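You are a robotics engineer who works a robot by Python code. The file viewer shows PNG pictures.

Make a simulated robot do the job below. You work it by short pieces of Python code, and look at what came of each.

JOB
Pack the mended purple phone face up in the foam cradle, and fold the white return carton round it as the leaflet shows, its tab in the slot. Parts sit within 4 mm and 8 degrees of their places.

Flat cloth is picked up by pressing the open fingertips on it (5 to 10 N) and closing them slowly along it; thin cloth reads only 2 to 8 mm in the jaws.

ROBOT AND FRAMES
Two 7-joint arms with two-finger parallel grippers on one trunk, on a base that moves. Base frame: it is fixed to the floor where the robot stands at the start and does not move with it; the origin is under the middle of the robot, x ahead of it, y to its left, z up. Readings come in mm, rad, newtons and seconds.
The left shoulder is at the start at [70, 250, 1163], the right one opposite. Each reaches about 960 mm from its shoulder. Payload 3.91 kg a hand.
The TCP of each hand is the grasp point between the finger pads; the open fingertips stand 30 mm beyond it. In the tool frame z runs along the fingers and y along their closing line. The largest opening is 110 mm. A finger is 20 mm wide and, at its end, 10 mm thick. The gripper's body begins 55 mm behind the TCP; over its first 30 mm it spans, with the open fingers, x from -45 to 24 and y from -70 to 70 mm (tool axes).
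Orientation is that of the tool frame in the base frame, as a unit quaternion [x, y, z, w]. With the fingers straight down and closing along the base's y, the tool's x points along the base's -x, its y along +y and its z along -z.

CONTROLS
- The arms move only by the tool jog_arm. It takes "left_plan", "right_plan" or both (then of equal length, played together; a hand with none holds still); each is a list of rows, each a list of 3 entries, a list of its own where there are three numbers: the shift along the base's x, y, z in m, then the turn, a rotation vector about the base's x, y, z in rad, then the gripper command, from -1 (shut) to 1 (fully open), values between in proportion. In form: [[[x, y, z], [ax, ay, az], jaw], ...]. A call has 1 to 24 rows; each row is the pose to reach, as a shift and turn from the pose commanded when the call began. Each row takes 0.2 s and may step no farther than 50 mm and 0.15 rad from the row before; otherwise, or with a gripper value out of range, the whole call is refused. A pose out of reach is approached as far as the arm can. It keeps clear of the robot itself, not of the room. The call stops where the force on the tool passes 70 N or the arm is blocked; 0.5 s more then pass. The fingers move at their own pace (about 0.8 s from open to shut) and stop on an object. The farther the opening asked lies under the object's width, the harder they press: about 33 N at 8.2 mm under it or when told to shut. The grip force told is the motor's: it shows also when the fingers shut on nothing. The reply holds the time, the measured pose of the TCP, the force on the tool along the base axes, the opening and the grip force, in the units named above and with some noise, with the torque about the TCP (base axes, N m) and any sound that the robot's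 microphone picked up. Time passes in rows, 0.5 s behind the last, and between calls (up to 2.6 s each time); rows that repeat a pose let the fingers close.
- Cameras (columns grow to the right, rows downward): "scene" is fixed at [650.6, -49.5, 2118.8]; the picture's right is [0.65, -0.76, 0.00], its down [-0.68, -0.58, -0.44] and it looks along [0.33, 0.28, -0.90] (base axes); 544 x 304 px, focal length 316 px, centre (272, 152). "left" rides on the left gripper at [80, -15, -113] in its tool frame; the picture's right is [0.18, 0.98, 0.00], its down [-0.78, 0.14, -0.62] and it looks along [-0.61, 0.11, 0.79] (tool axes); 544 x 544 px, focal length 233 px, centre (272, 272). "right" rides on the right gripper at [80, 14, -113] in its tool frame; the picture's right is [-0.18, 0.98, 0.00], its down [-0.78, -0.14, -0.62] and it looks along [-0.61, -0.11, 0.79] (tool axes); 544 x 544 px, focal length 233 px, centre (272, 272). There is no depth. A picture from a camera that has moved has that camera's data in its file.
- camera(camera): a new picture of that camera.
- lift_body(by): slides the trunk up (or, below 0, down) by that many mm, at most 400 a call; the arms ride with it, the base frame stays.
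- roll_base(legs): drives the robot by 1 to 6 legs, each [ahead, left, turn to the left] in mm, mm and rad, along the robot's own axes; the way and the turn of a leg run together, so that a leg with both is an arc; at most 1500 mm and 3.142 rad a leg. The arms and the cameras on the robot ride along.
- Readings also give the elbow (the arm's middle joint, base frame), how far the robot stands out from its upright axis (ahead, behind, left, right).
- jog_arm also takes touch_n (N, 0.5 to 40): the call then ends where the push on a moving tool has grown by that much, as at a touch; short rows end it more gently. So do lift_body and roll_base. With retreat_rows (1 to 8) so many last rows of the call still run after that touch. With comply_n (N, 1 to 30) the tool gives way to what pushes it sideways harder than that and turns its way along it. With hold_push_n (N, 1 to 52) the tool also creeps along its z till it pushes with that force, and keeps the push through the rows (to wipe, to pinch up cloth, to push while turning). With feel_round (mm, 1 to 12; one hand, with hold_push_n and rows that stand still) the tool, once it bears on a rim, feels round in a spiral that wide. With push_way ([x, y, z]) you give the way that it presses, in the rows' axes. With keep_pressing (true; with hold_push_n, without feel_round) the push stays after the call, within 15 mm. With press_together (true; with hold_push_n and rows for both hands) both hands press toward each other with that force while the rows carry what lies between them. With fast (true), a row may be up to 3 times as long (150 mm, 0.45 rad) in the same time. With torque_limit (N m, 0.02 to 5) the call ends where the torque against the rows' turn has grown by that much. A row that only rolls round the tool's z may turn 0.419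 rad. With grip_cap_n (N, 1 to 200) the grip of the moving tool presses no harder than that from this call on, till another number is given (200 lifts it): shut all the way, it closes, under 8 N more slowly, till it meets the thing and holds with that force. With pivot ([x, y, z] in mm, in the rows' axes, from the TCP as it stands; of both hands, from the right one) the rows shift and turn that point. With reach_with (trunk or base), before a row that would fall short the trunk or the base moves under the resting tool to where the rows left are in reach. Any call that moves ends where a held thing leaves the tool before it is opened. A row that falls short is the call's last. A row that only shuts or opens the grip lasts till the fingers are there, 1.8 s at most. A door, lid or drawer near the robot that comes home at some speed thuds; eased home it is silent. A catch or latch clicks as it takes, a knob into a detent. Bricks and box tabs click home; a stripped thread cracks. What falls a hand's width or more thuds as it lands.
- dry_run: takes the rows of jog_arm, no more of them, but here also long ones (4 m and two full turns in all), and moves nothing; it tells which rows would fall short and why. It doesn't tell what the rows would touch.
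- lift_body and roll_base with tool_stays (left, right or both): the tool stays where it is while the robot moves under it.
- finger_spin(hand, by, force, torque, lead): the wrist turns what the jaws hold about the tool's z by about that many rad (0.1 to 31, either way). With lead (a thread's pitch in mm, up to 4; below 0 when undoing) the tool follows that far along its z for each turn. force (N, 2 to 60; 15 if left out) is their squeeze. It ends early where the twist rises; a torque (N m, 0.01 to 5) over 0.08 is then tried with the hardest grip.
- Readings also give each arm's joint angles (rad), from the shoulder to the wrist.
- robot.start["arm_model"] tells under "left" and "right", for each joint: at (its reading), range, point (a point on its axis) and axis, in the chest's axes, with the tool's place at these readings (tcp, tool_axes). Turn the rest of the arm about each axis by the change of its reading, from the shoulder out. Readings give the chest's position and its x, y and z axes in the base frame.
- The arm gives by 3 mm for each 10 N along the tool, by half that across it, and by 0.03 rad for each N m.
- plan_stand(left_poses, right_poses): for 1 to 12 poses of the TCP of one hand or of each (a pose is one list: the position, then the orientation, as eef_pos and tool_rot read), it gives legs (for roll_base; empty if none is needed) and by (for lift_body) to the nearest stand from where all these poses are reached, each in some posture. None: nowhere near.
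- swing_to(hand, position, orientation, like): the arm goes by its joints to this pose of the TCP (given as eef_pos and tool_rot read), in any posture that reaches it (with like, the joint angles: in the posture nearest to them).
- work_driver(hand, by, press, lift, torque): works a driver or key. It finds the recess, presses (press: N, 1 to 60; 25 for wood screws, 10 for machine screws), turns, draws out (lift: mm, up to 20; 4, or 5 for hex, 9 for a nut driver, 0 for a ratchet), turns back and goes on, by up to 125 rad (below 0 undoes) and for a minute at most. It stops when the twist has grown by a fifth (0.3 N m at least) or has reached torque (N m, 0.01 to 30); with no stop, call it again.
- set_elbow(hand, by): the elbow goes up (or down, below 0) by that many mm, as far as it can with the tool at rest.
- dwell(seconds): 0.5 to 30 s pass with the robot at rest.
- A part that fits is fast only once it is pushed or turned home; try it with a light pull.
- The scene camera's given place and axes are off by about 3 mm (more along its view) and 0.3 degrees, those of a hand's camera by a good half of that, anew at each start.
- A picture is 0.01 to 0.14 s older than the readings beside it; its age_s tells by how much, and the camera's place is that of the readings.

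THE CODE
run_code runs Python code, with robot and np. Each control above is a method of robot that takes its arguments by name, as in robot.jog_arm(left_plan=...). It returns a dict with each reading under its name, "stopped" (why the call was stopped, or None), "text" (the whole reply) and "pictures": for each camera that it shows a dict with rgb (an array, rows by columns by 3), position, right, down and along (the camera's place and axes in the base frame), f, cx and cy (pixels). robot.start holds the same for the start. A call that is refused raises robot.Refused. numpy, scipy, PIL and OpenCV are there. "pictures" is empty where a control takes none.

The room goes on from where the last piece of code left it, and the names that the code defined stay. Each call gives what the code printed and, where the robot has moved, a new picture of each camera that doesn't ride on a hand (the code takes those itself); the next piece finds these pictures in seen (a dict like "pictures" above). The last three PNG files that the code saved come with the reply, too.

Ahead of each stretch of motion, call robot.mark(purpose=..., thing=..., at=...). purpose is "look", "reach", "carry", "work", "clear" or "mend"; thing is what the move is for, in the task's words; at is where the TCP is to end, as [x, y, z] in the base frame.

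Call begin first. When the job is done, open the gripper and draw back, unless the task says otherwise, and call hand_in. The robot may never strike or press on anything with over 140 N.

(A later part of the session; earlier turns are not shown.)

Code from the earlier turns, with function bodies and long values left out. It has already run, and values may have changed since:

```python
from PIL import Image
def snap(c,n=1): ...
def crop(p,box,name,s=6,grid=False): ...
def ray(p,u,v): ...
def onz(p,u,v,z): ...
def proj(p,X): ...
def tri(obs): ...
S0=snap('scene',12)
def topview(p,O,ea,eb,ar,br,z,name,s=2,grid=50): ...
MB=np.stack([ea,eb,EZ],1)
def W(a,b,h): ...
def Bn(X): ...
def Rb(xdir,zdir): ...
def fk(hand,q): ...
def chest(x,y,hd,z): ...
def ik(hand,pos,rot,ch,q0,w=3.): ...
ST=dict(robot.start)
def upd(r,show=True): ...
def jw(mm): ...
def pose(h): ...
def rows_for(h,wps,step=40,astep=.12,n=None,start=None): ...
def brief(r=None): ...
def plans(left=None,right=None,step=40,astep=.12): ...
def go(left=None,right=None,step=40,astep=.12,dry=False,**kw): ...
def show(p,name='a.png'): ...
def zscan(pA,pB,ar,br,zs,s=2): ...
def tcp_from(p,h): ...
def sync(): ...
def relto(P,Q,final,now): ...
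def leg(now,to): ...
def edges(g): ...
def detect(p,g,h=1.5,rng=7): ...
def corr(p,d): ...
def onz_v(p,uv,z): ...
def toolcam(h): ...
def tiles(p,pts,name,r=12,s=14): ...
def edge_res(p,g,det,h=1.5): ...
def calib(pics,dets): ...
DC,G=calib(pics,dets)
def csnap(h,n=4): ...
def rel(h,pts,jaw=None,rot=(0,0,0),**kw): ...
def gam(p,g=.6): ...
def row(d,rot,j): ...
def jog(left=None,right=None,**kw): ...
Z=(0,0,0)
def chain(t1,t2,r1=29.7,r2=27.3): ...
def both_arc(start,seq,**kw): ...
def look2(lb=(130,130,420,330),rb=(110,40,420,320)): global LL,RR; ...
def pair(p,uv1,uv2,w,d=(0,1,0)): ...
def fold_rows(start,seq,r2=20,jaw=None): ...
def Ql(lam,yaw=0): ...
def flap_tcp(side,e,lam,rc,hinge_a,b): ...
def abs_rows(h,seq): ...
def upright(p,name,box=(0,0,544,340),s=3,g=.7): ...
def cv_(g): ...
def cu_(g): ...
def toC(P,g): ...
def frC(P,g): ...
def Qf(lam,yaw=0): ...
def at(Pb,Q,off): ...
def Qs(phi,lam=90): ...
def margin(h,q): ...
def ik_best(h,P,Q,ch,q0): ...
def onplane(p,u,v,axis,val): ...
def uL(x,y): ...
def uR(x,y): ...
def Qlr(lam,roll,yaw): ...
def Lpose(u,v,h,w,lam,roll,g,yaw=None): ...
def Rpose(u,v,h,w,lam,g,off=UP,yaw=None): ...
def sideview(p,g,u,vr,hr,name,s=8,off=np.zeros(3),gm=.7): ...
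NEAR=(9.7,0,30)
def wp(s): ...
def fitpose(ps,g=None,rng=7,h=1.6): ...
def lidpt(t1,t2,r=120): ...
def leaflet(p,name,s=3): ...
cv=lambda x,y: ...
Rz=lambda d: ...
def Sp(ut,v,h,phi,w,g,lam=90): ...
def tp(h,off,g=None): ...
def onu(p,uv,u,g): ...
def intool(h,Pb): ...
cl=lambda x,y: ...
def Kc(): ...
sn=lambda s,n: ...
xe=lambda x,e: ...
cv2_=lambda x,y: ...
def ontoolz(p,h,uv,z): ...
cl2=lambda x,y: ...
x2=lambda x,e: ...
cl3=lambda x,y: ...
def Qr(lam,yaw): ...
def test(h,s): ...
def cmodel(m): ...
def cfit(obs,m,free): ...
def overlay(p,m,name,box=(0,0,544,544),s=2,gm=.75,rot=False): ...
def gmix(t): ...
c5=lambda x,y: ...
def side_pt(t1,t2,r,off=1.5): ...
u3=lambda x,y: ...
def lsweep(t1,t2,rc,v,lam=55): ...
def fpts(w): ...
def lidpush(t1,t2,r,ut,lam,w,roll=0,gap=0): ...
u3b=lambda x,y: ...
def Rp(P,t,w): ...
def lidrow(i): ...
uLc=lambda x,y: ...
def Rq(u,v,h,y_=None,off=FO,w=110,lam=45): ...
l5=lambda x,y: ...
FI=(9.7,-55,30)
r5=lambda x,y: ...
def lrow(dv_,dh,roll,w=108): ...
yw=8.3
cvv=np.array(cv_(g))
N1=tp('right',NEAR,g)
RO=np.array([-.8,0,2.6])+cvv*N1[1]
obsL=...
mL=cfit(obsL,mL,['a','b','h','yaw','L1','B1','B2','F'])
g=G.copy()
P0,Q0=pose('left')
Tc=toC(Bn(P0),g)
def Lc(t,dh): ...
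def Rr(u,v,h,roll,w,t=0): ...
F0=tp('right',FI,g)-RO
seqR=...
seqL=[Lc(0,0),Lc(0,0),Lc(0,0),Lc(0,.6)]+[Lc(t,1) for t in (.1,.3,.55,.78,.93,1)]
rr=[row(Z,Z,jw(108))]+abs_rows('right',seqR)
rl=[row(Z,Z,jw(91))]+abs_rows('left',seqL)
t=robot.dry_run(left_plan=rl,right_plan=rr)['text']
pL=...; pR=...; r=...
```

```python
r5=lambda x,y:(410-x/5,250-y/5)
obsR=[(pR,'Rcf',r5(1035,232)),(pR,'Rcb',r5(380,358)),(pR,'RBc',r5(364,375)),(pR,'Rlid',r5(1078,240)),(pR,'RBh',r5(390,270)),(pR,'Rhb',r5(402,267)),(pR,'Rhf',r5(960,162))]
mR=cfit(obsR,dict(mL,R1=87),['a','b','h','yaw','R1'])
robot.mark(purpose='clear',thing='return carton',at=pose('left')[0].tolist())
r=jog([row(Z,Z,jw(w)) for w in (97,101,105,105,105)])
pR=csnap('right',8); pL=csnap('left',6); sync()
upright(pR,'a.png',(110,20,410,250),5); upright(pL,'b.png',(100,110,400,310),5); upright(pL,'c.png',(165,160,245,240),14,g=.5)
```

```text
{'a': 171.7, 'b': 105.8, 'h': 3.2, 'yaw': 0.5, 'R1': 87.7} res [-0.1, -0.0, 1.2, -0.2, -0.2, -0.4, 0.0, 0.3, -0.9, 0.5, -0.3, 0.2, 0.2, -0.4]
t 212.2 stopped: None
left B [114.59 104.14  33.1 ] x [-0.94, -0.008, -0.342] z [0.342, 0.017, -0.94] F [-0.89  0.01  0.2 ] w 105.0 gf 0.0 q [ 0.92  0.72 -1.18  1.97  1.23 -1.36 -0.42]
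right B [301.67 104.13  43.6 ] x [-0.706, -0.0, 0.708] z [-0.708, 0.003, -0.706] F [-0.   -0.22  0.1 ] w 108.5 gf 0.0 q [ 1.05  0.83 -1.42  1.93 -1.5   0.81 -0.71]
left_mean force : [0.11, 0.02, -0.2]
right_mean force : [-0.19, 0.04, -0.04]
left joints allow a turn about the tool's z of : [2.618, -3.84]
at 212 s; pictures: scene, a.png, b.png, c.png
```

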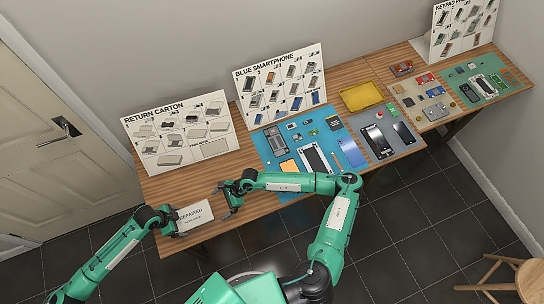

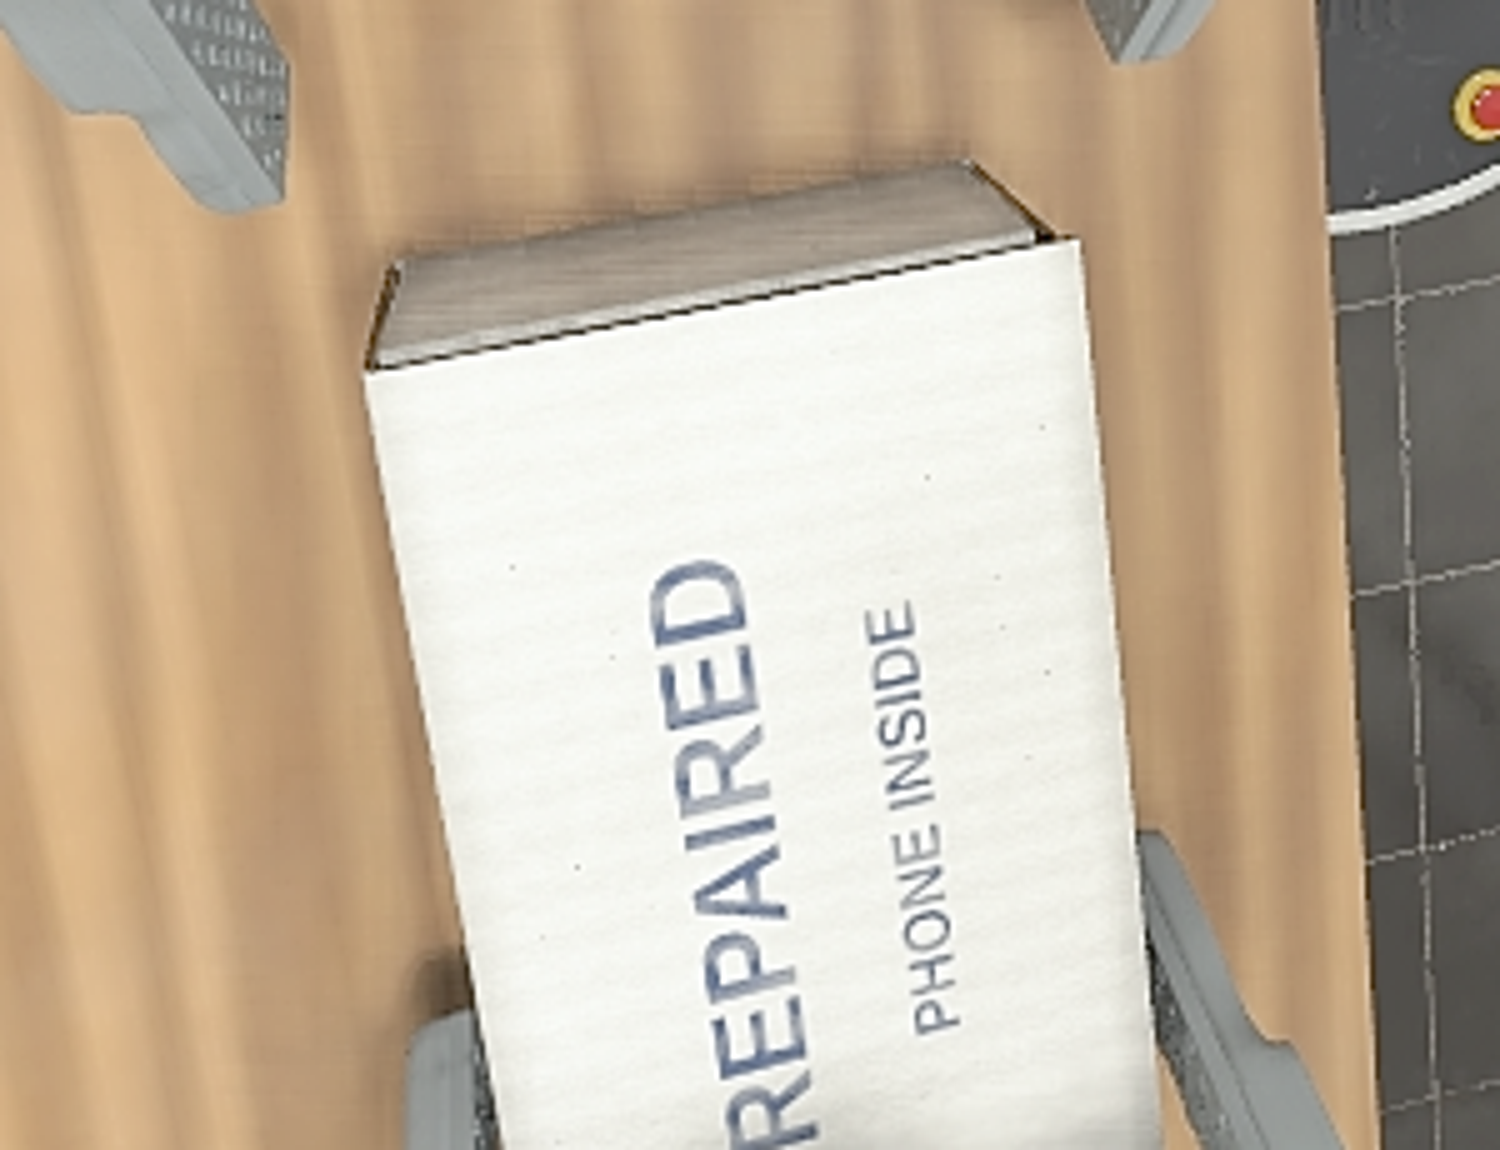

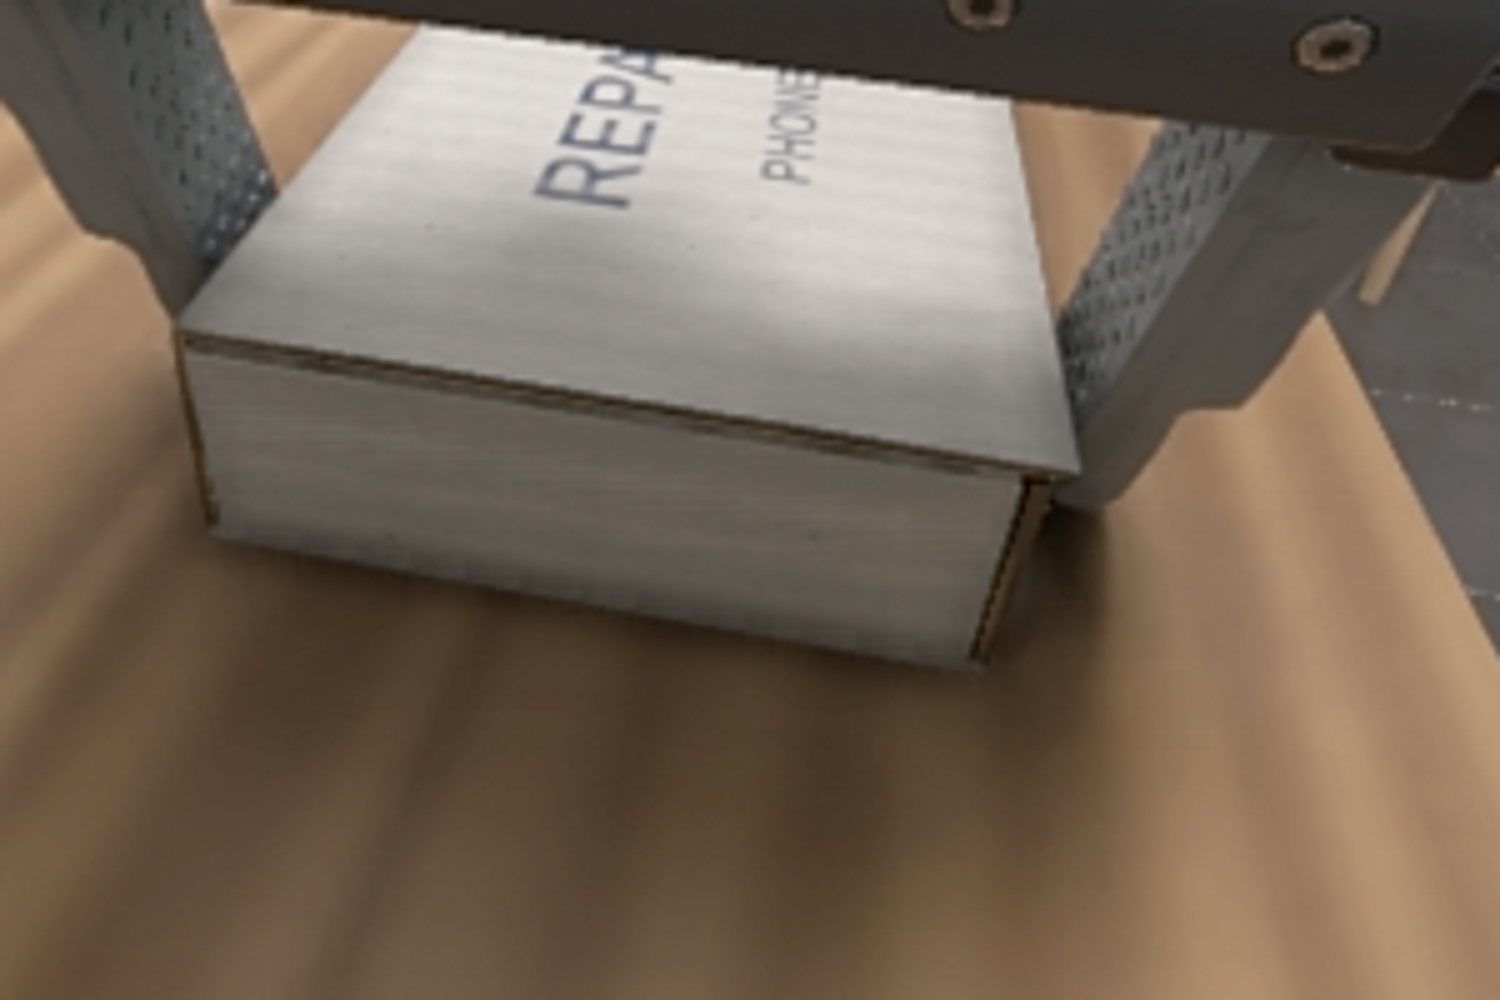

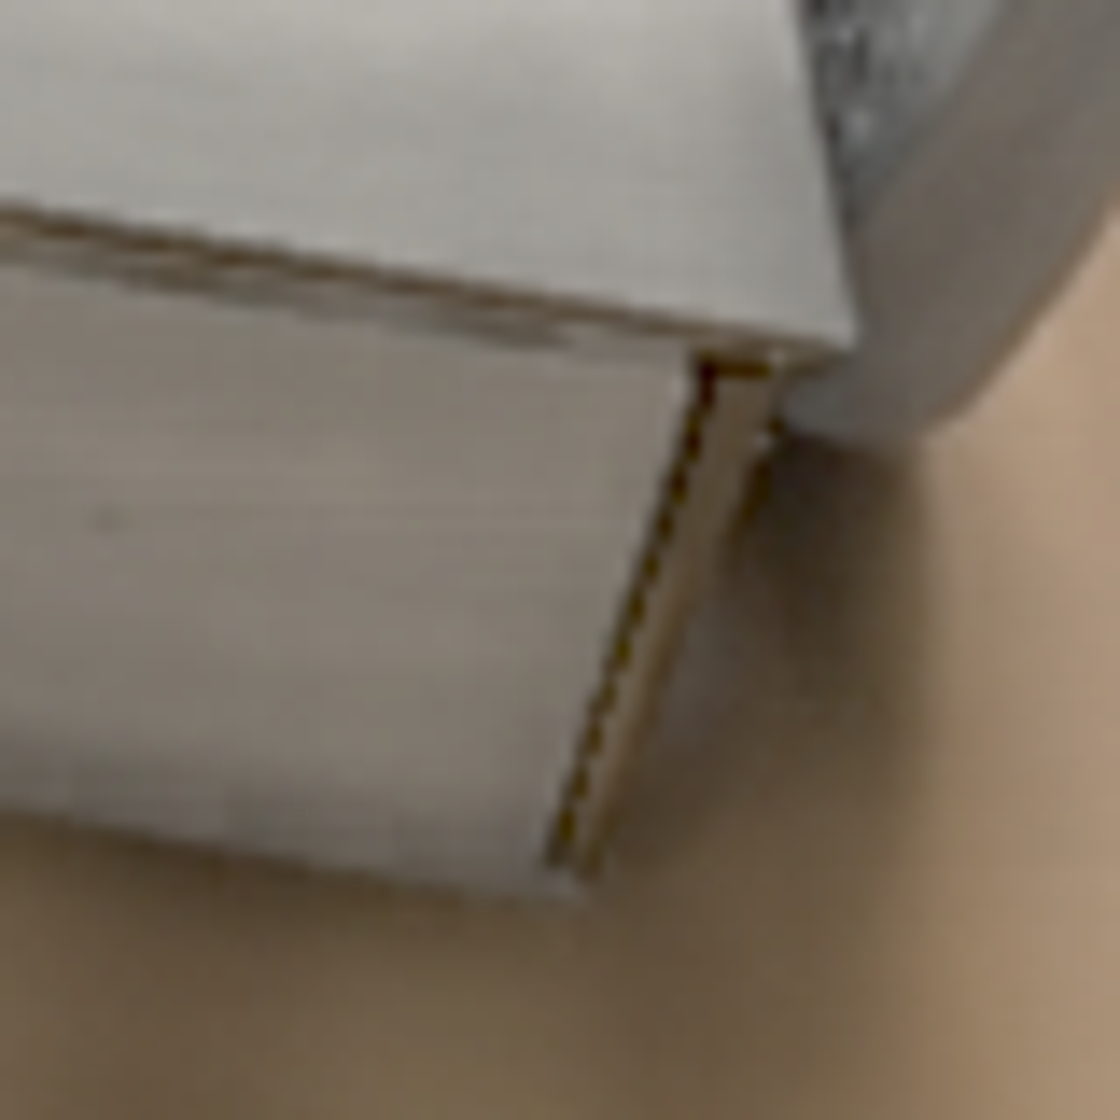

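```python
dl=[(-2,0,10),(-8,0,32),(-15,-3,58),(-22,-22,80),(-28,-55,94),(-32,-92,100),(-34,-122,102),(-35,-135,102)]
dr=[(2,0,6),(7,-3,22),(13,-12,45),(20,-30,68),(26,-55,86),(30,-82,96),(32,-102,100),(32,-110,100)]
rl=[row(d_,Z,1) for d_ in dl]; rr=[row(d_,Z,1) for d_ in dr]
t=robot.dry_run(left_plan=rl,right_plan=rr)['text']; print(t)
if t.startswith('every'):
    robot.mark(purpose='clear',thing='return carton',at=(pose('left')[0]+MB@np.array(dl[-1],float)).tolist())
    r=jog(rl,rr)
    pR=csnap('right',10); pL=csnap('left',10); pS=snap('scene',8); sync()
    upright(pR,'a.png',(244,0,544,280),5); upright(pL,'b.png',(244,80,544,330),5)
    Image.fromarray(np.vstack([S0['rgb'],pS['rgb']])).resize((1088,1216),Image.LANCZOS).save('c.png')
```

```text
every row is in reach
t 214.3 stopped: None
left B [ 81.85 -32.49 139.6 ] x [-0.94, -0.008, -0.342] z [0.342, 0.017, -0.94] F [-0.08  0.63  0.  ] w 109.9 gf 0.0 q [ 0.96  0.92 -1.07  2.46  1.36 -1.49 -0.13]
right B [335.42  -6.61 142.5 ] x [-0.706, -0.001, 0.708] z [-0.708, 0.005, -0.706] F [ 0.4  -0.58 -0.4 ] w 108.5 gf 0.1 q [ 1.13  1.08 -1.37  2.35 -1.53  0.84 -0.46]
left joints allow a turn about the tool's z of : [2.793, -3.142]
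right joints allow a turn about the tool's z of : [3.491, -2.443]
at 214 s; pictures: scene, a.png, b.png, c.png
```

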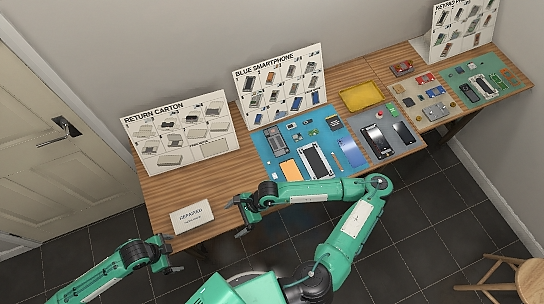

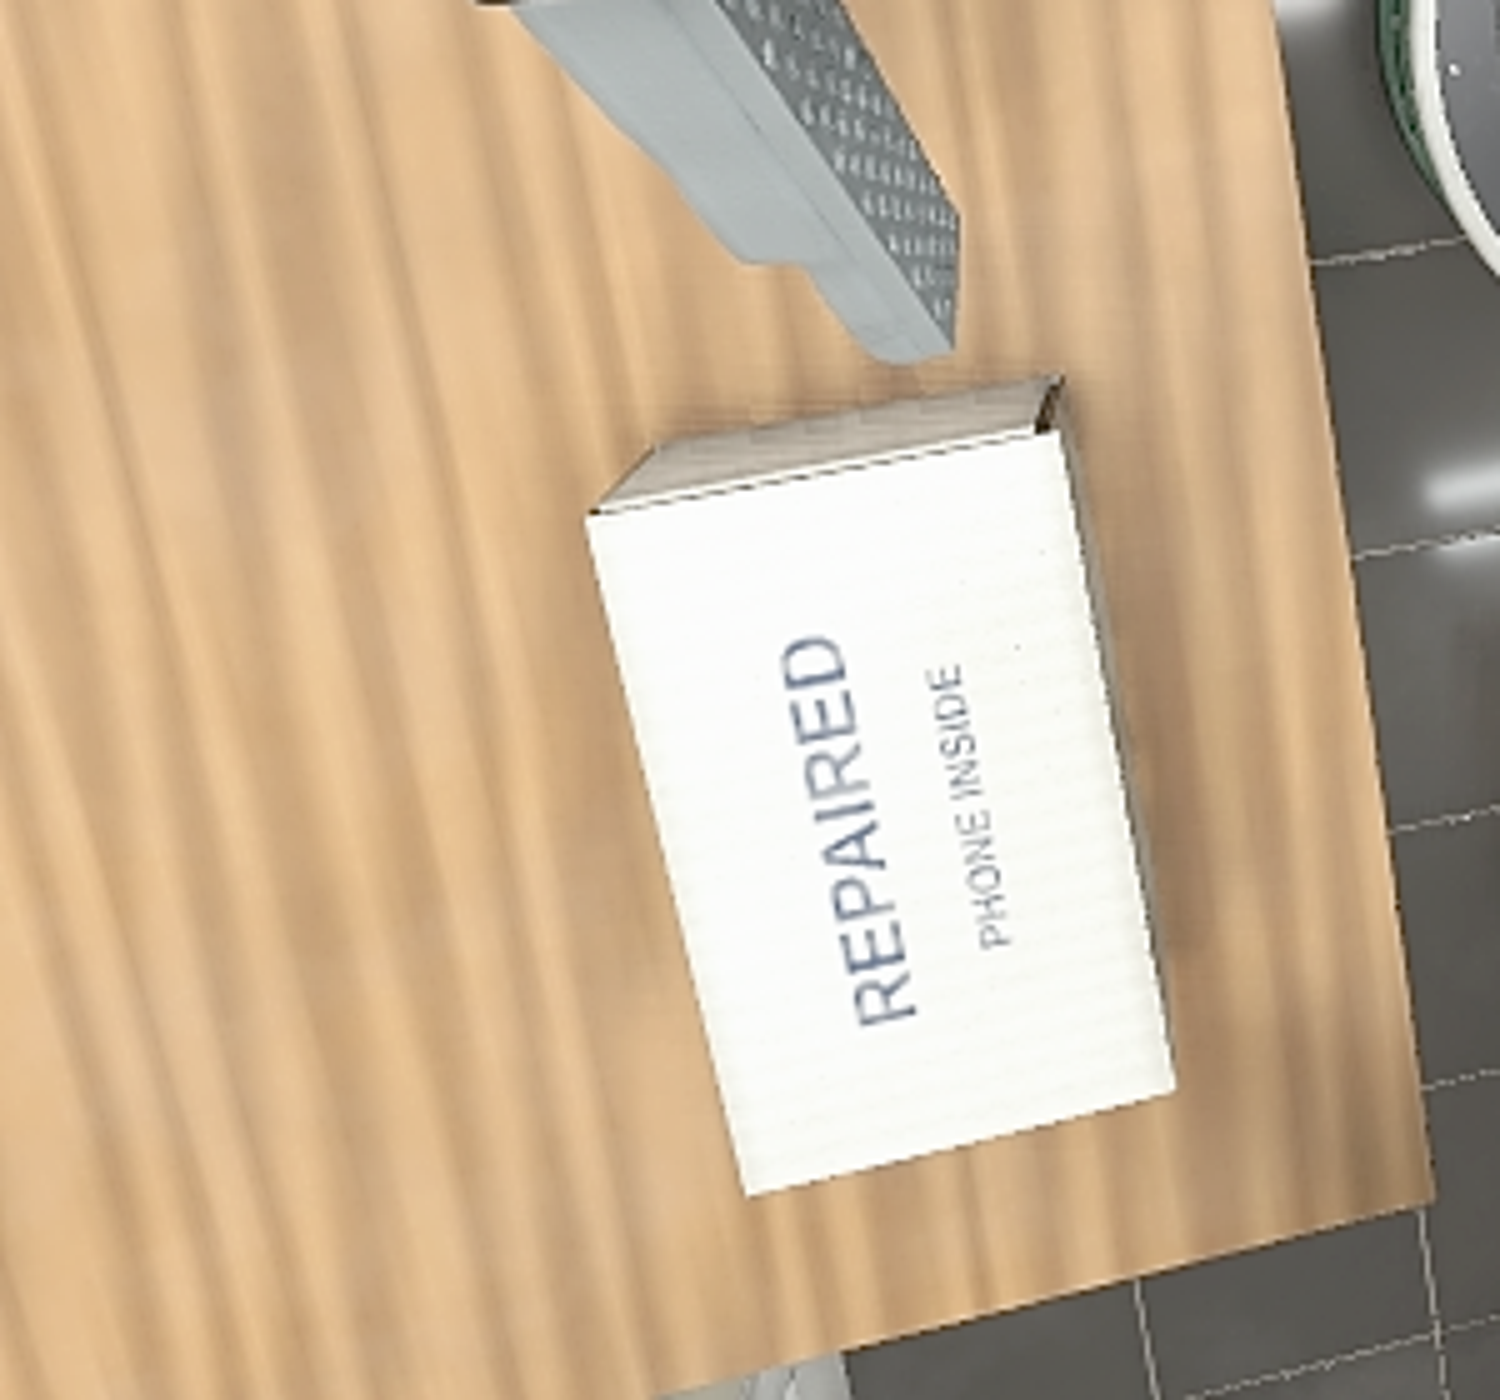

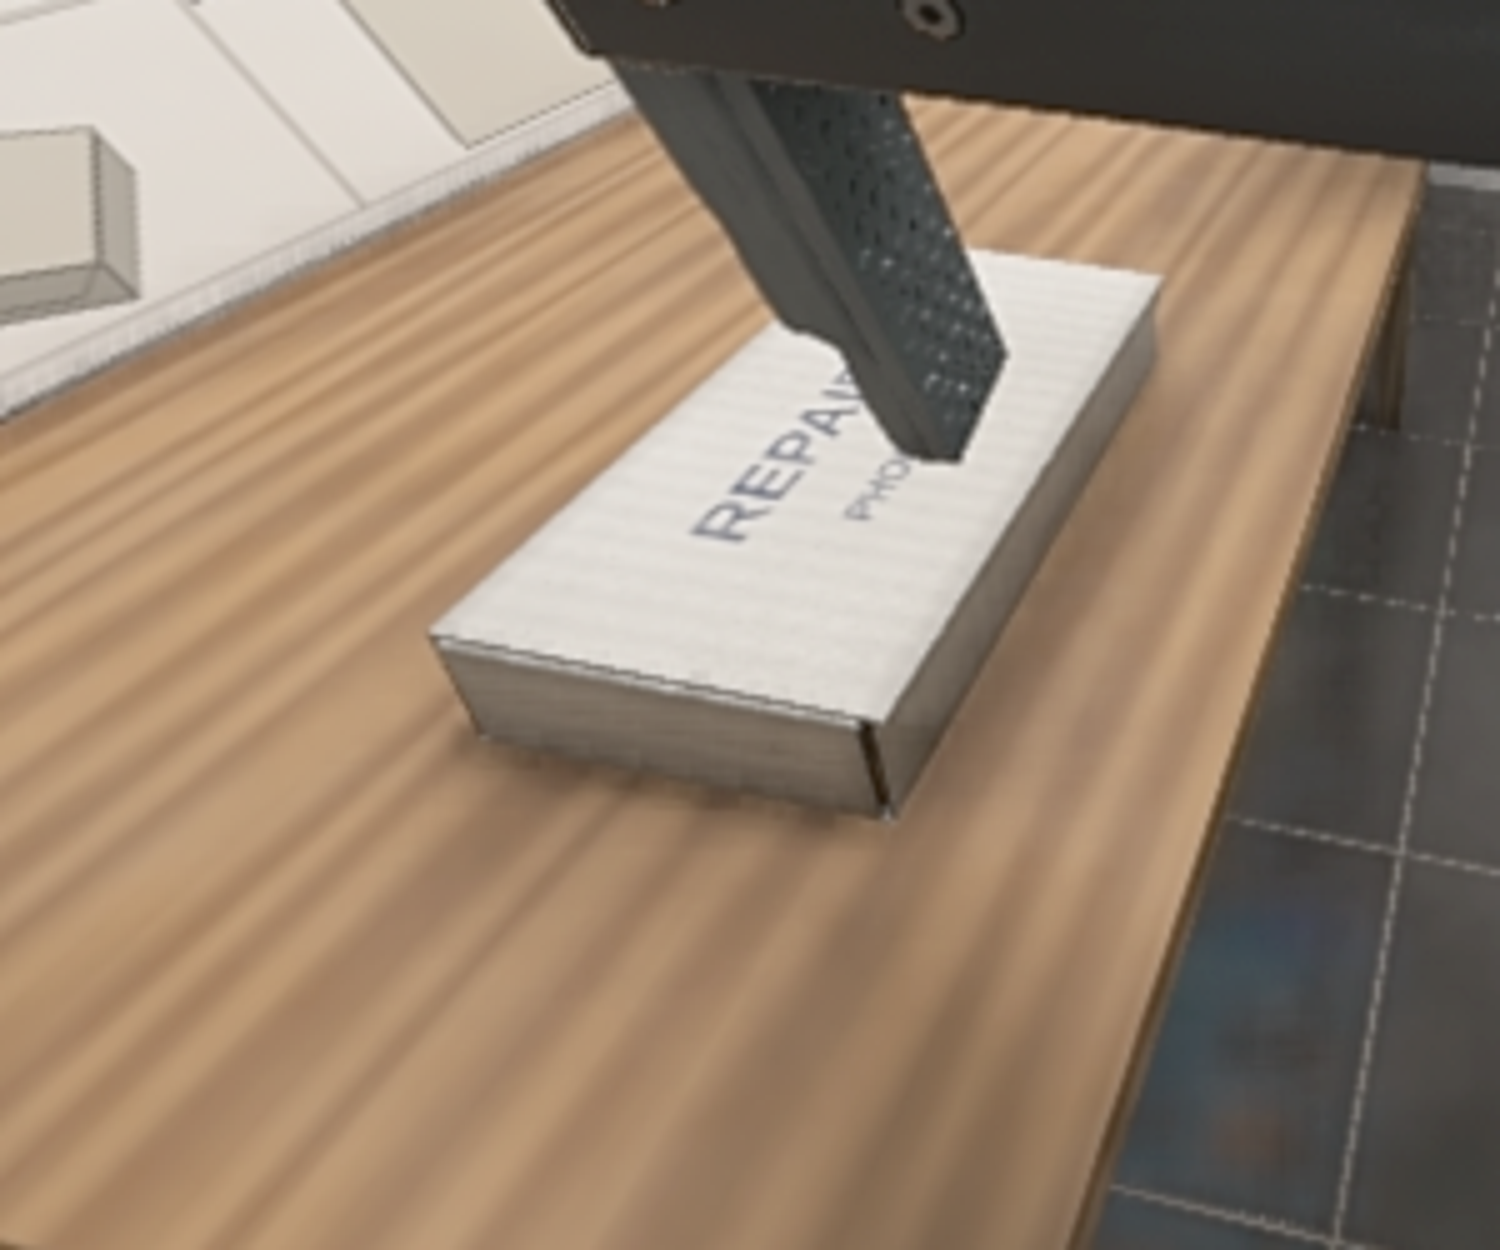

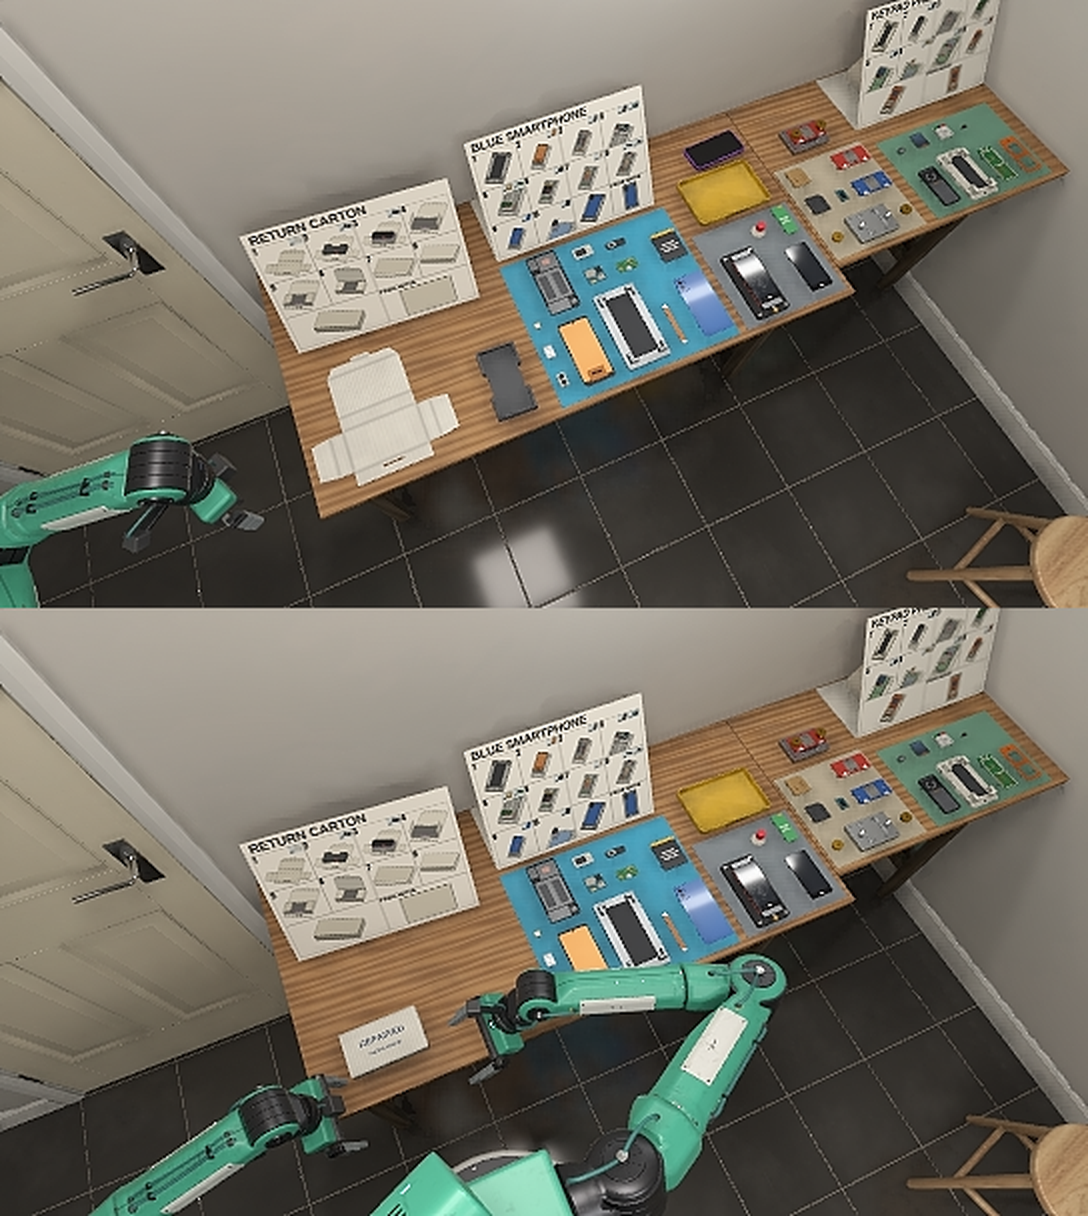

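```python
pL0,pR0=pL,pR
r=robot.dwell(seconds=4); print(r.get('heard'))
pR=csnap('right',10); pL=csnap('left',10)
f5=lambda x,y:(544-x/5,330-y/5); g5=lambda x,y:(544-x/5,280-y/5)
mL=cfit([(pL0,'LBh',f5(480,735)),(pL0,'LBc',f5(430,636)),(pL0,'Lcb',f5(439,642)),(pL0,'Lcf',f5(858,727)),(pL0,'Lhf',f5(882,817)),(pL0,'LFh',f5(890,817)),(pL0,'LFt',f5(870,727)),(pL0,'Llid',f5(883,724)),(pL0,'Rlid',f5(1161,278))],dict(mL,a=171,b=103,yaw=0),['a','b','h','yaw','L1','B1','B2','F'])
mR=cfit([(pR0,'RBh',g5(655,446)),(pR0,'RBc',g5(588,516)),(pR0,'Rcb',g5(600,506)),(pR0,'Rcf',g5(1035,424)),(pR0,'RFh',g5(1061,376)),(pR0,'Rlid',g5(1057,430)),(pR0,'Llid',g5(1173,1087)),(pR0,'LBc',g5(750,1194))],mL,['a','b','h','yaw','R1'])
A=np.hstack([pL0['rgb'][155:285,300:470],pL['rgb'][155:285,300:470]]); B=np.hstack([pR0['rgb'][100:230,290:460],pR['rgb'][100:230,290:460]])
Image.fromarray(np.vstack([A,B])).resize((1360,1040),Image.BICUBIC).save('a.png')
```

```text
None
{'a': 172.5, 'b': 105.3, 'h': -0.6, 'yaw': 0.4, 'L1': 89.8, 'B1': 91.2, 'B2': 89.3, 'F': 87.0} res [-0.9, -0.6, -0.1, 0.2, 0.5, -0.0, 0.5, 0.9, -0.2, -0.3, 0.1, -0.5, -0.1, 0.3, 0.0, -0.0, -0.0, 0.0]
{'a': 172.9, 'b': 106.8, 'h': 1.1, 'yaw': 0.1, 'R1': 87.4} res [-0.8, 0.2, -0.3, 0.1, 0.8, 0.3, 0.5, -0.6, 0.6, 0.1, -0.5, -0.0, -0.4, -0.1, 0.1, 0.1]
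at 218 s; pictures: scene, a.png
```

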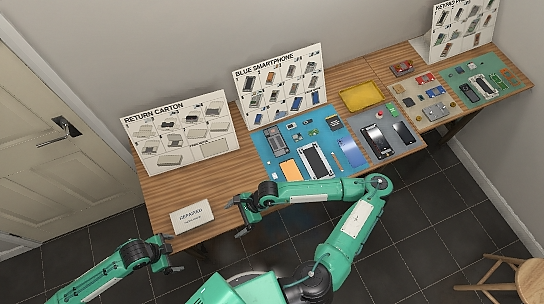

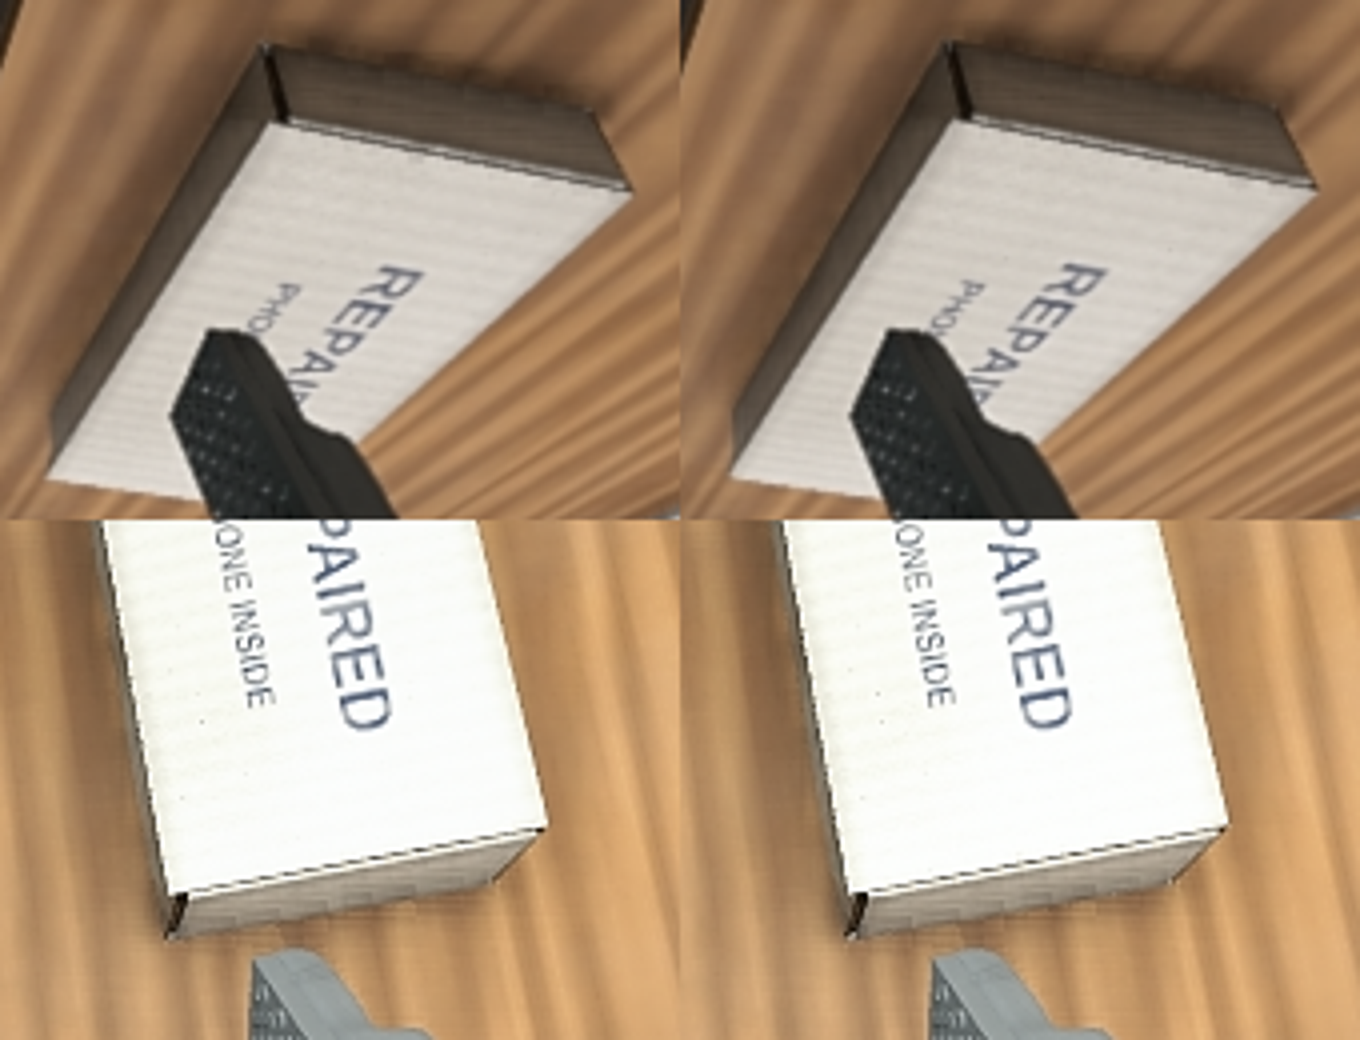

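Request:
hand_in()

```text
Handed in.
```

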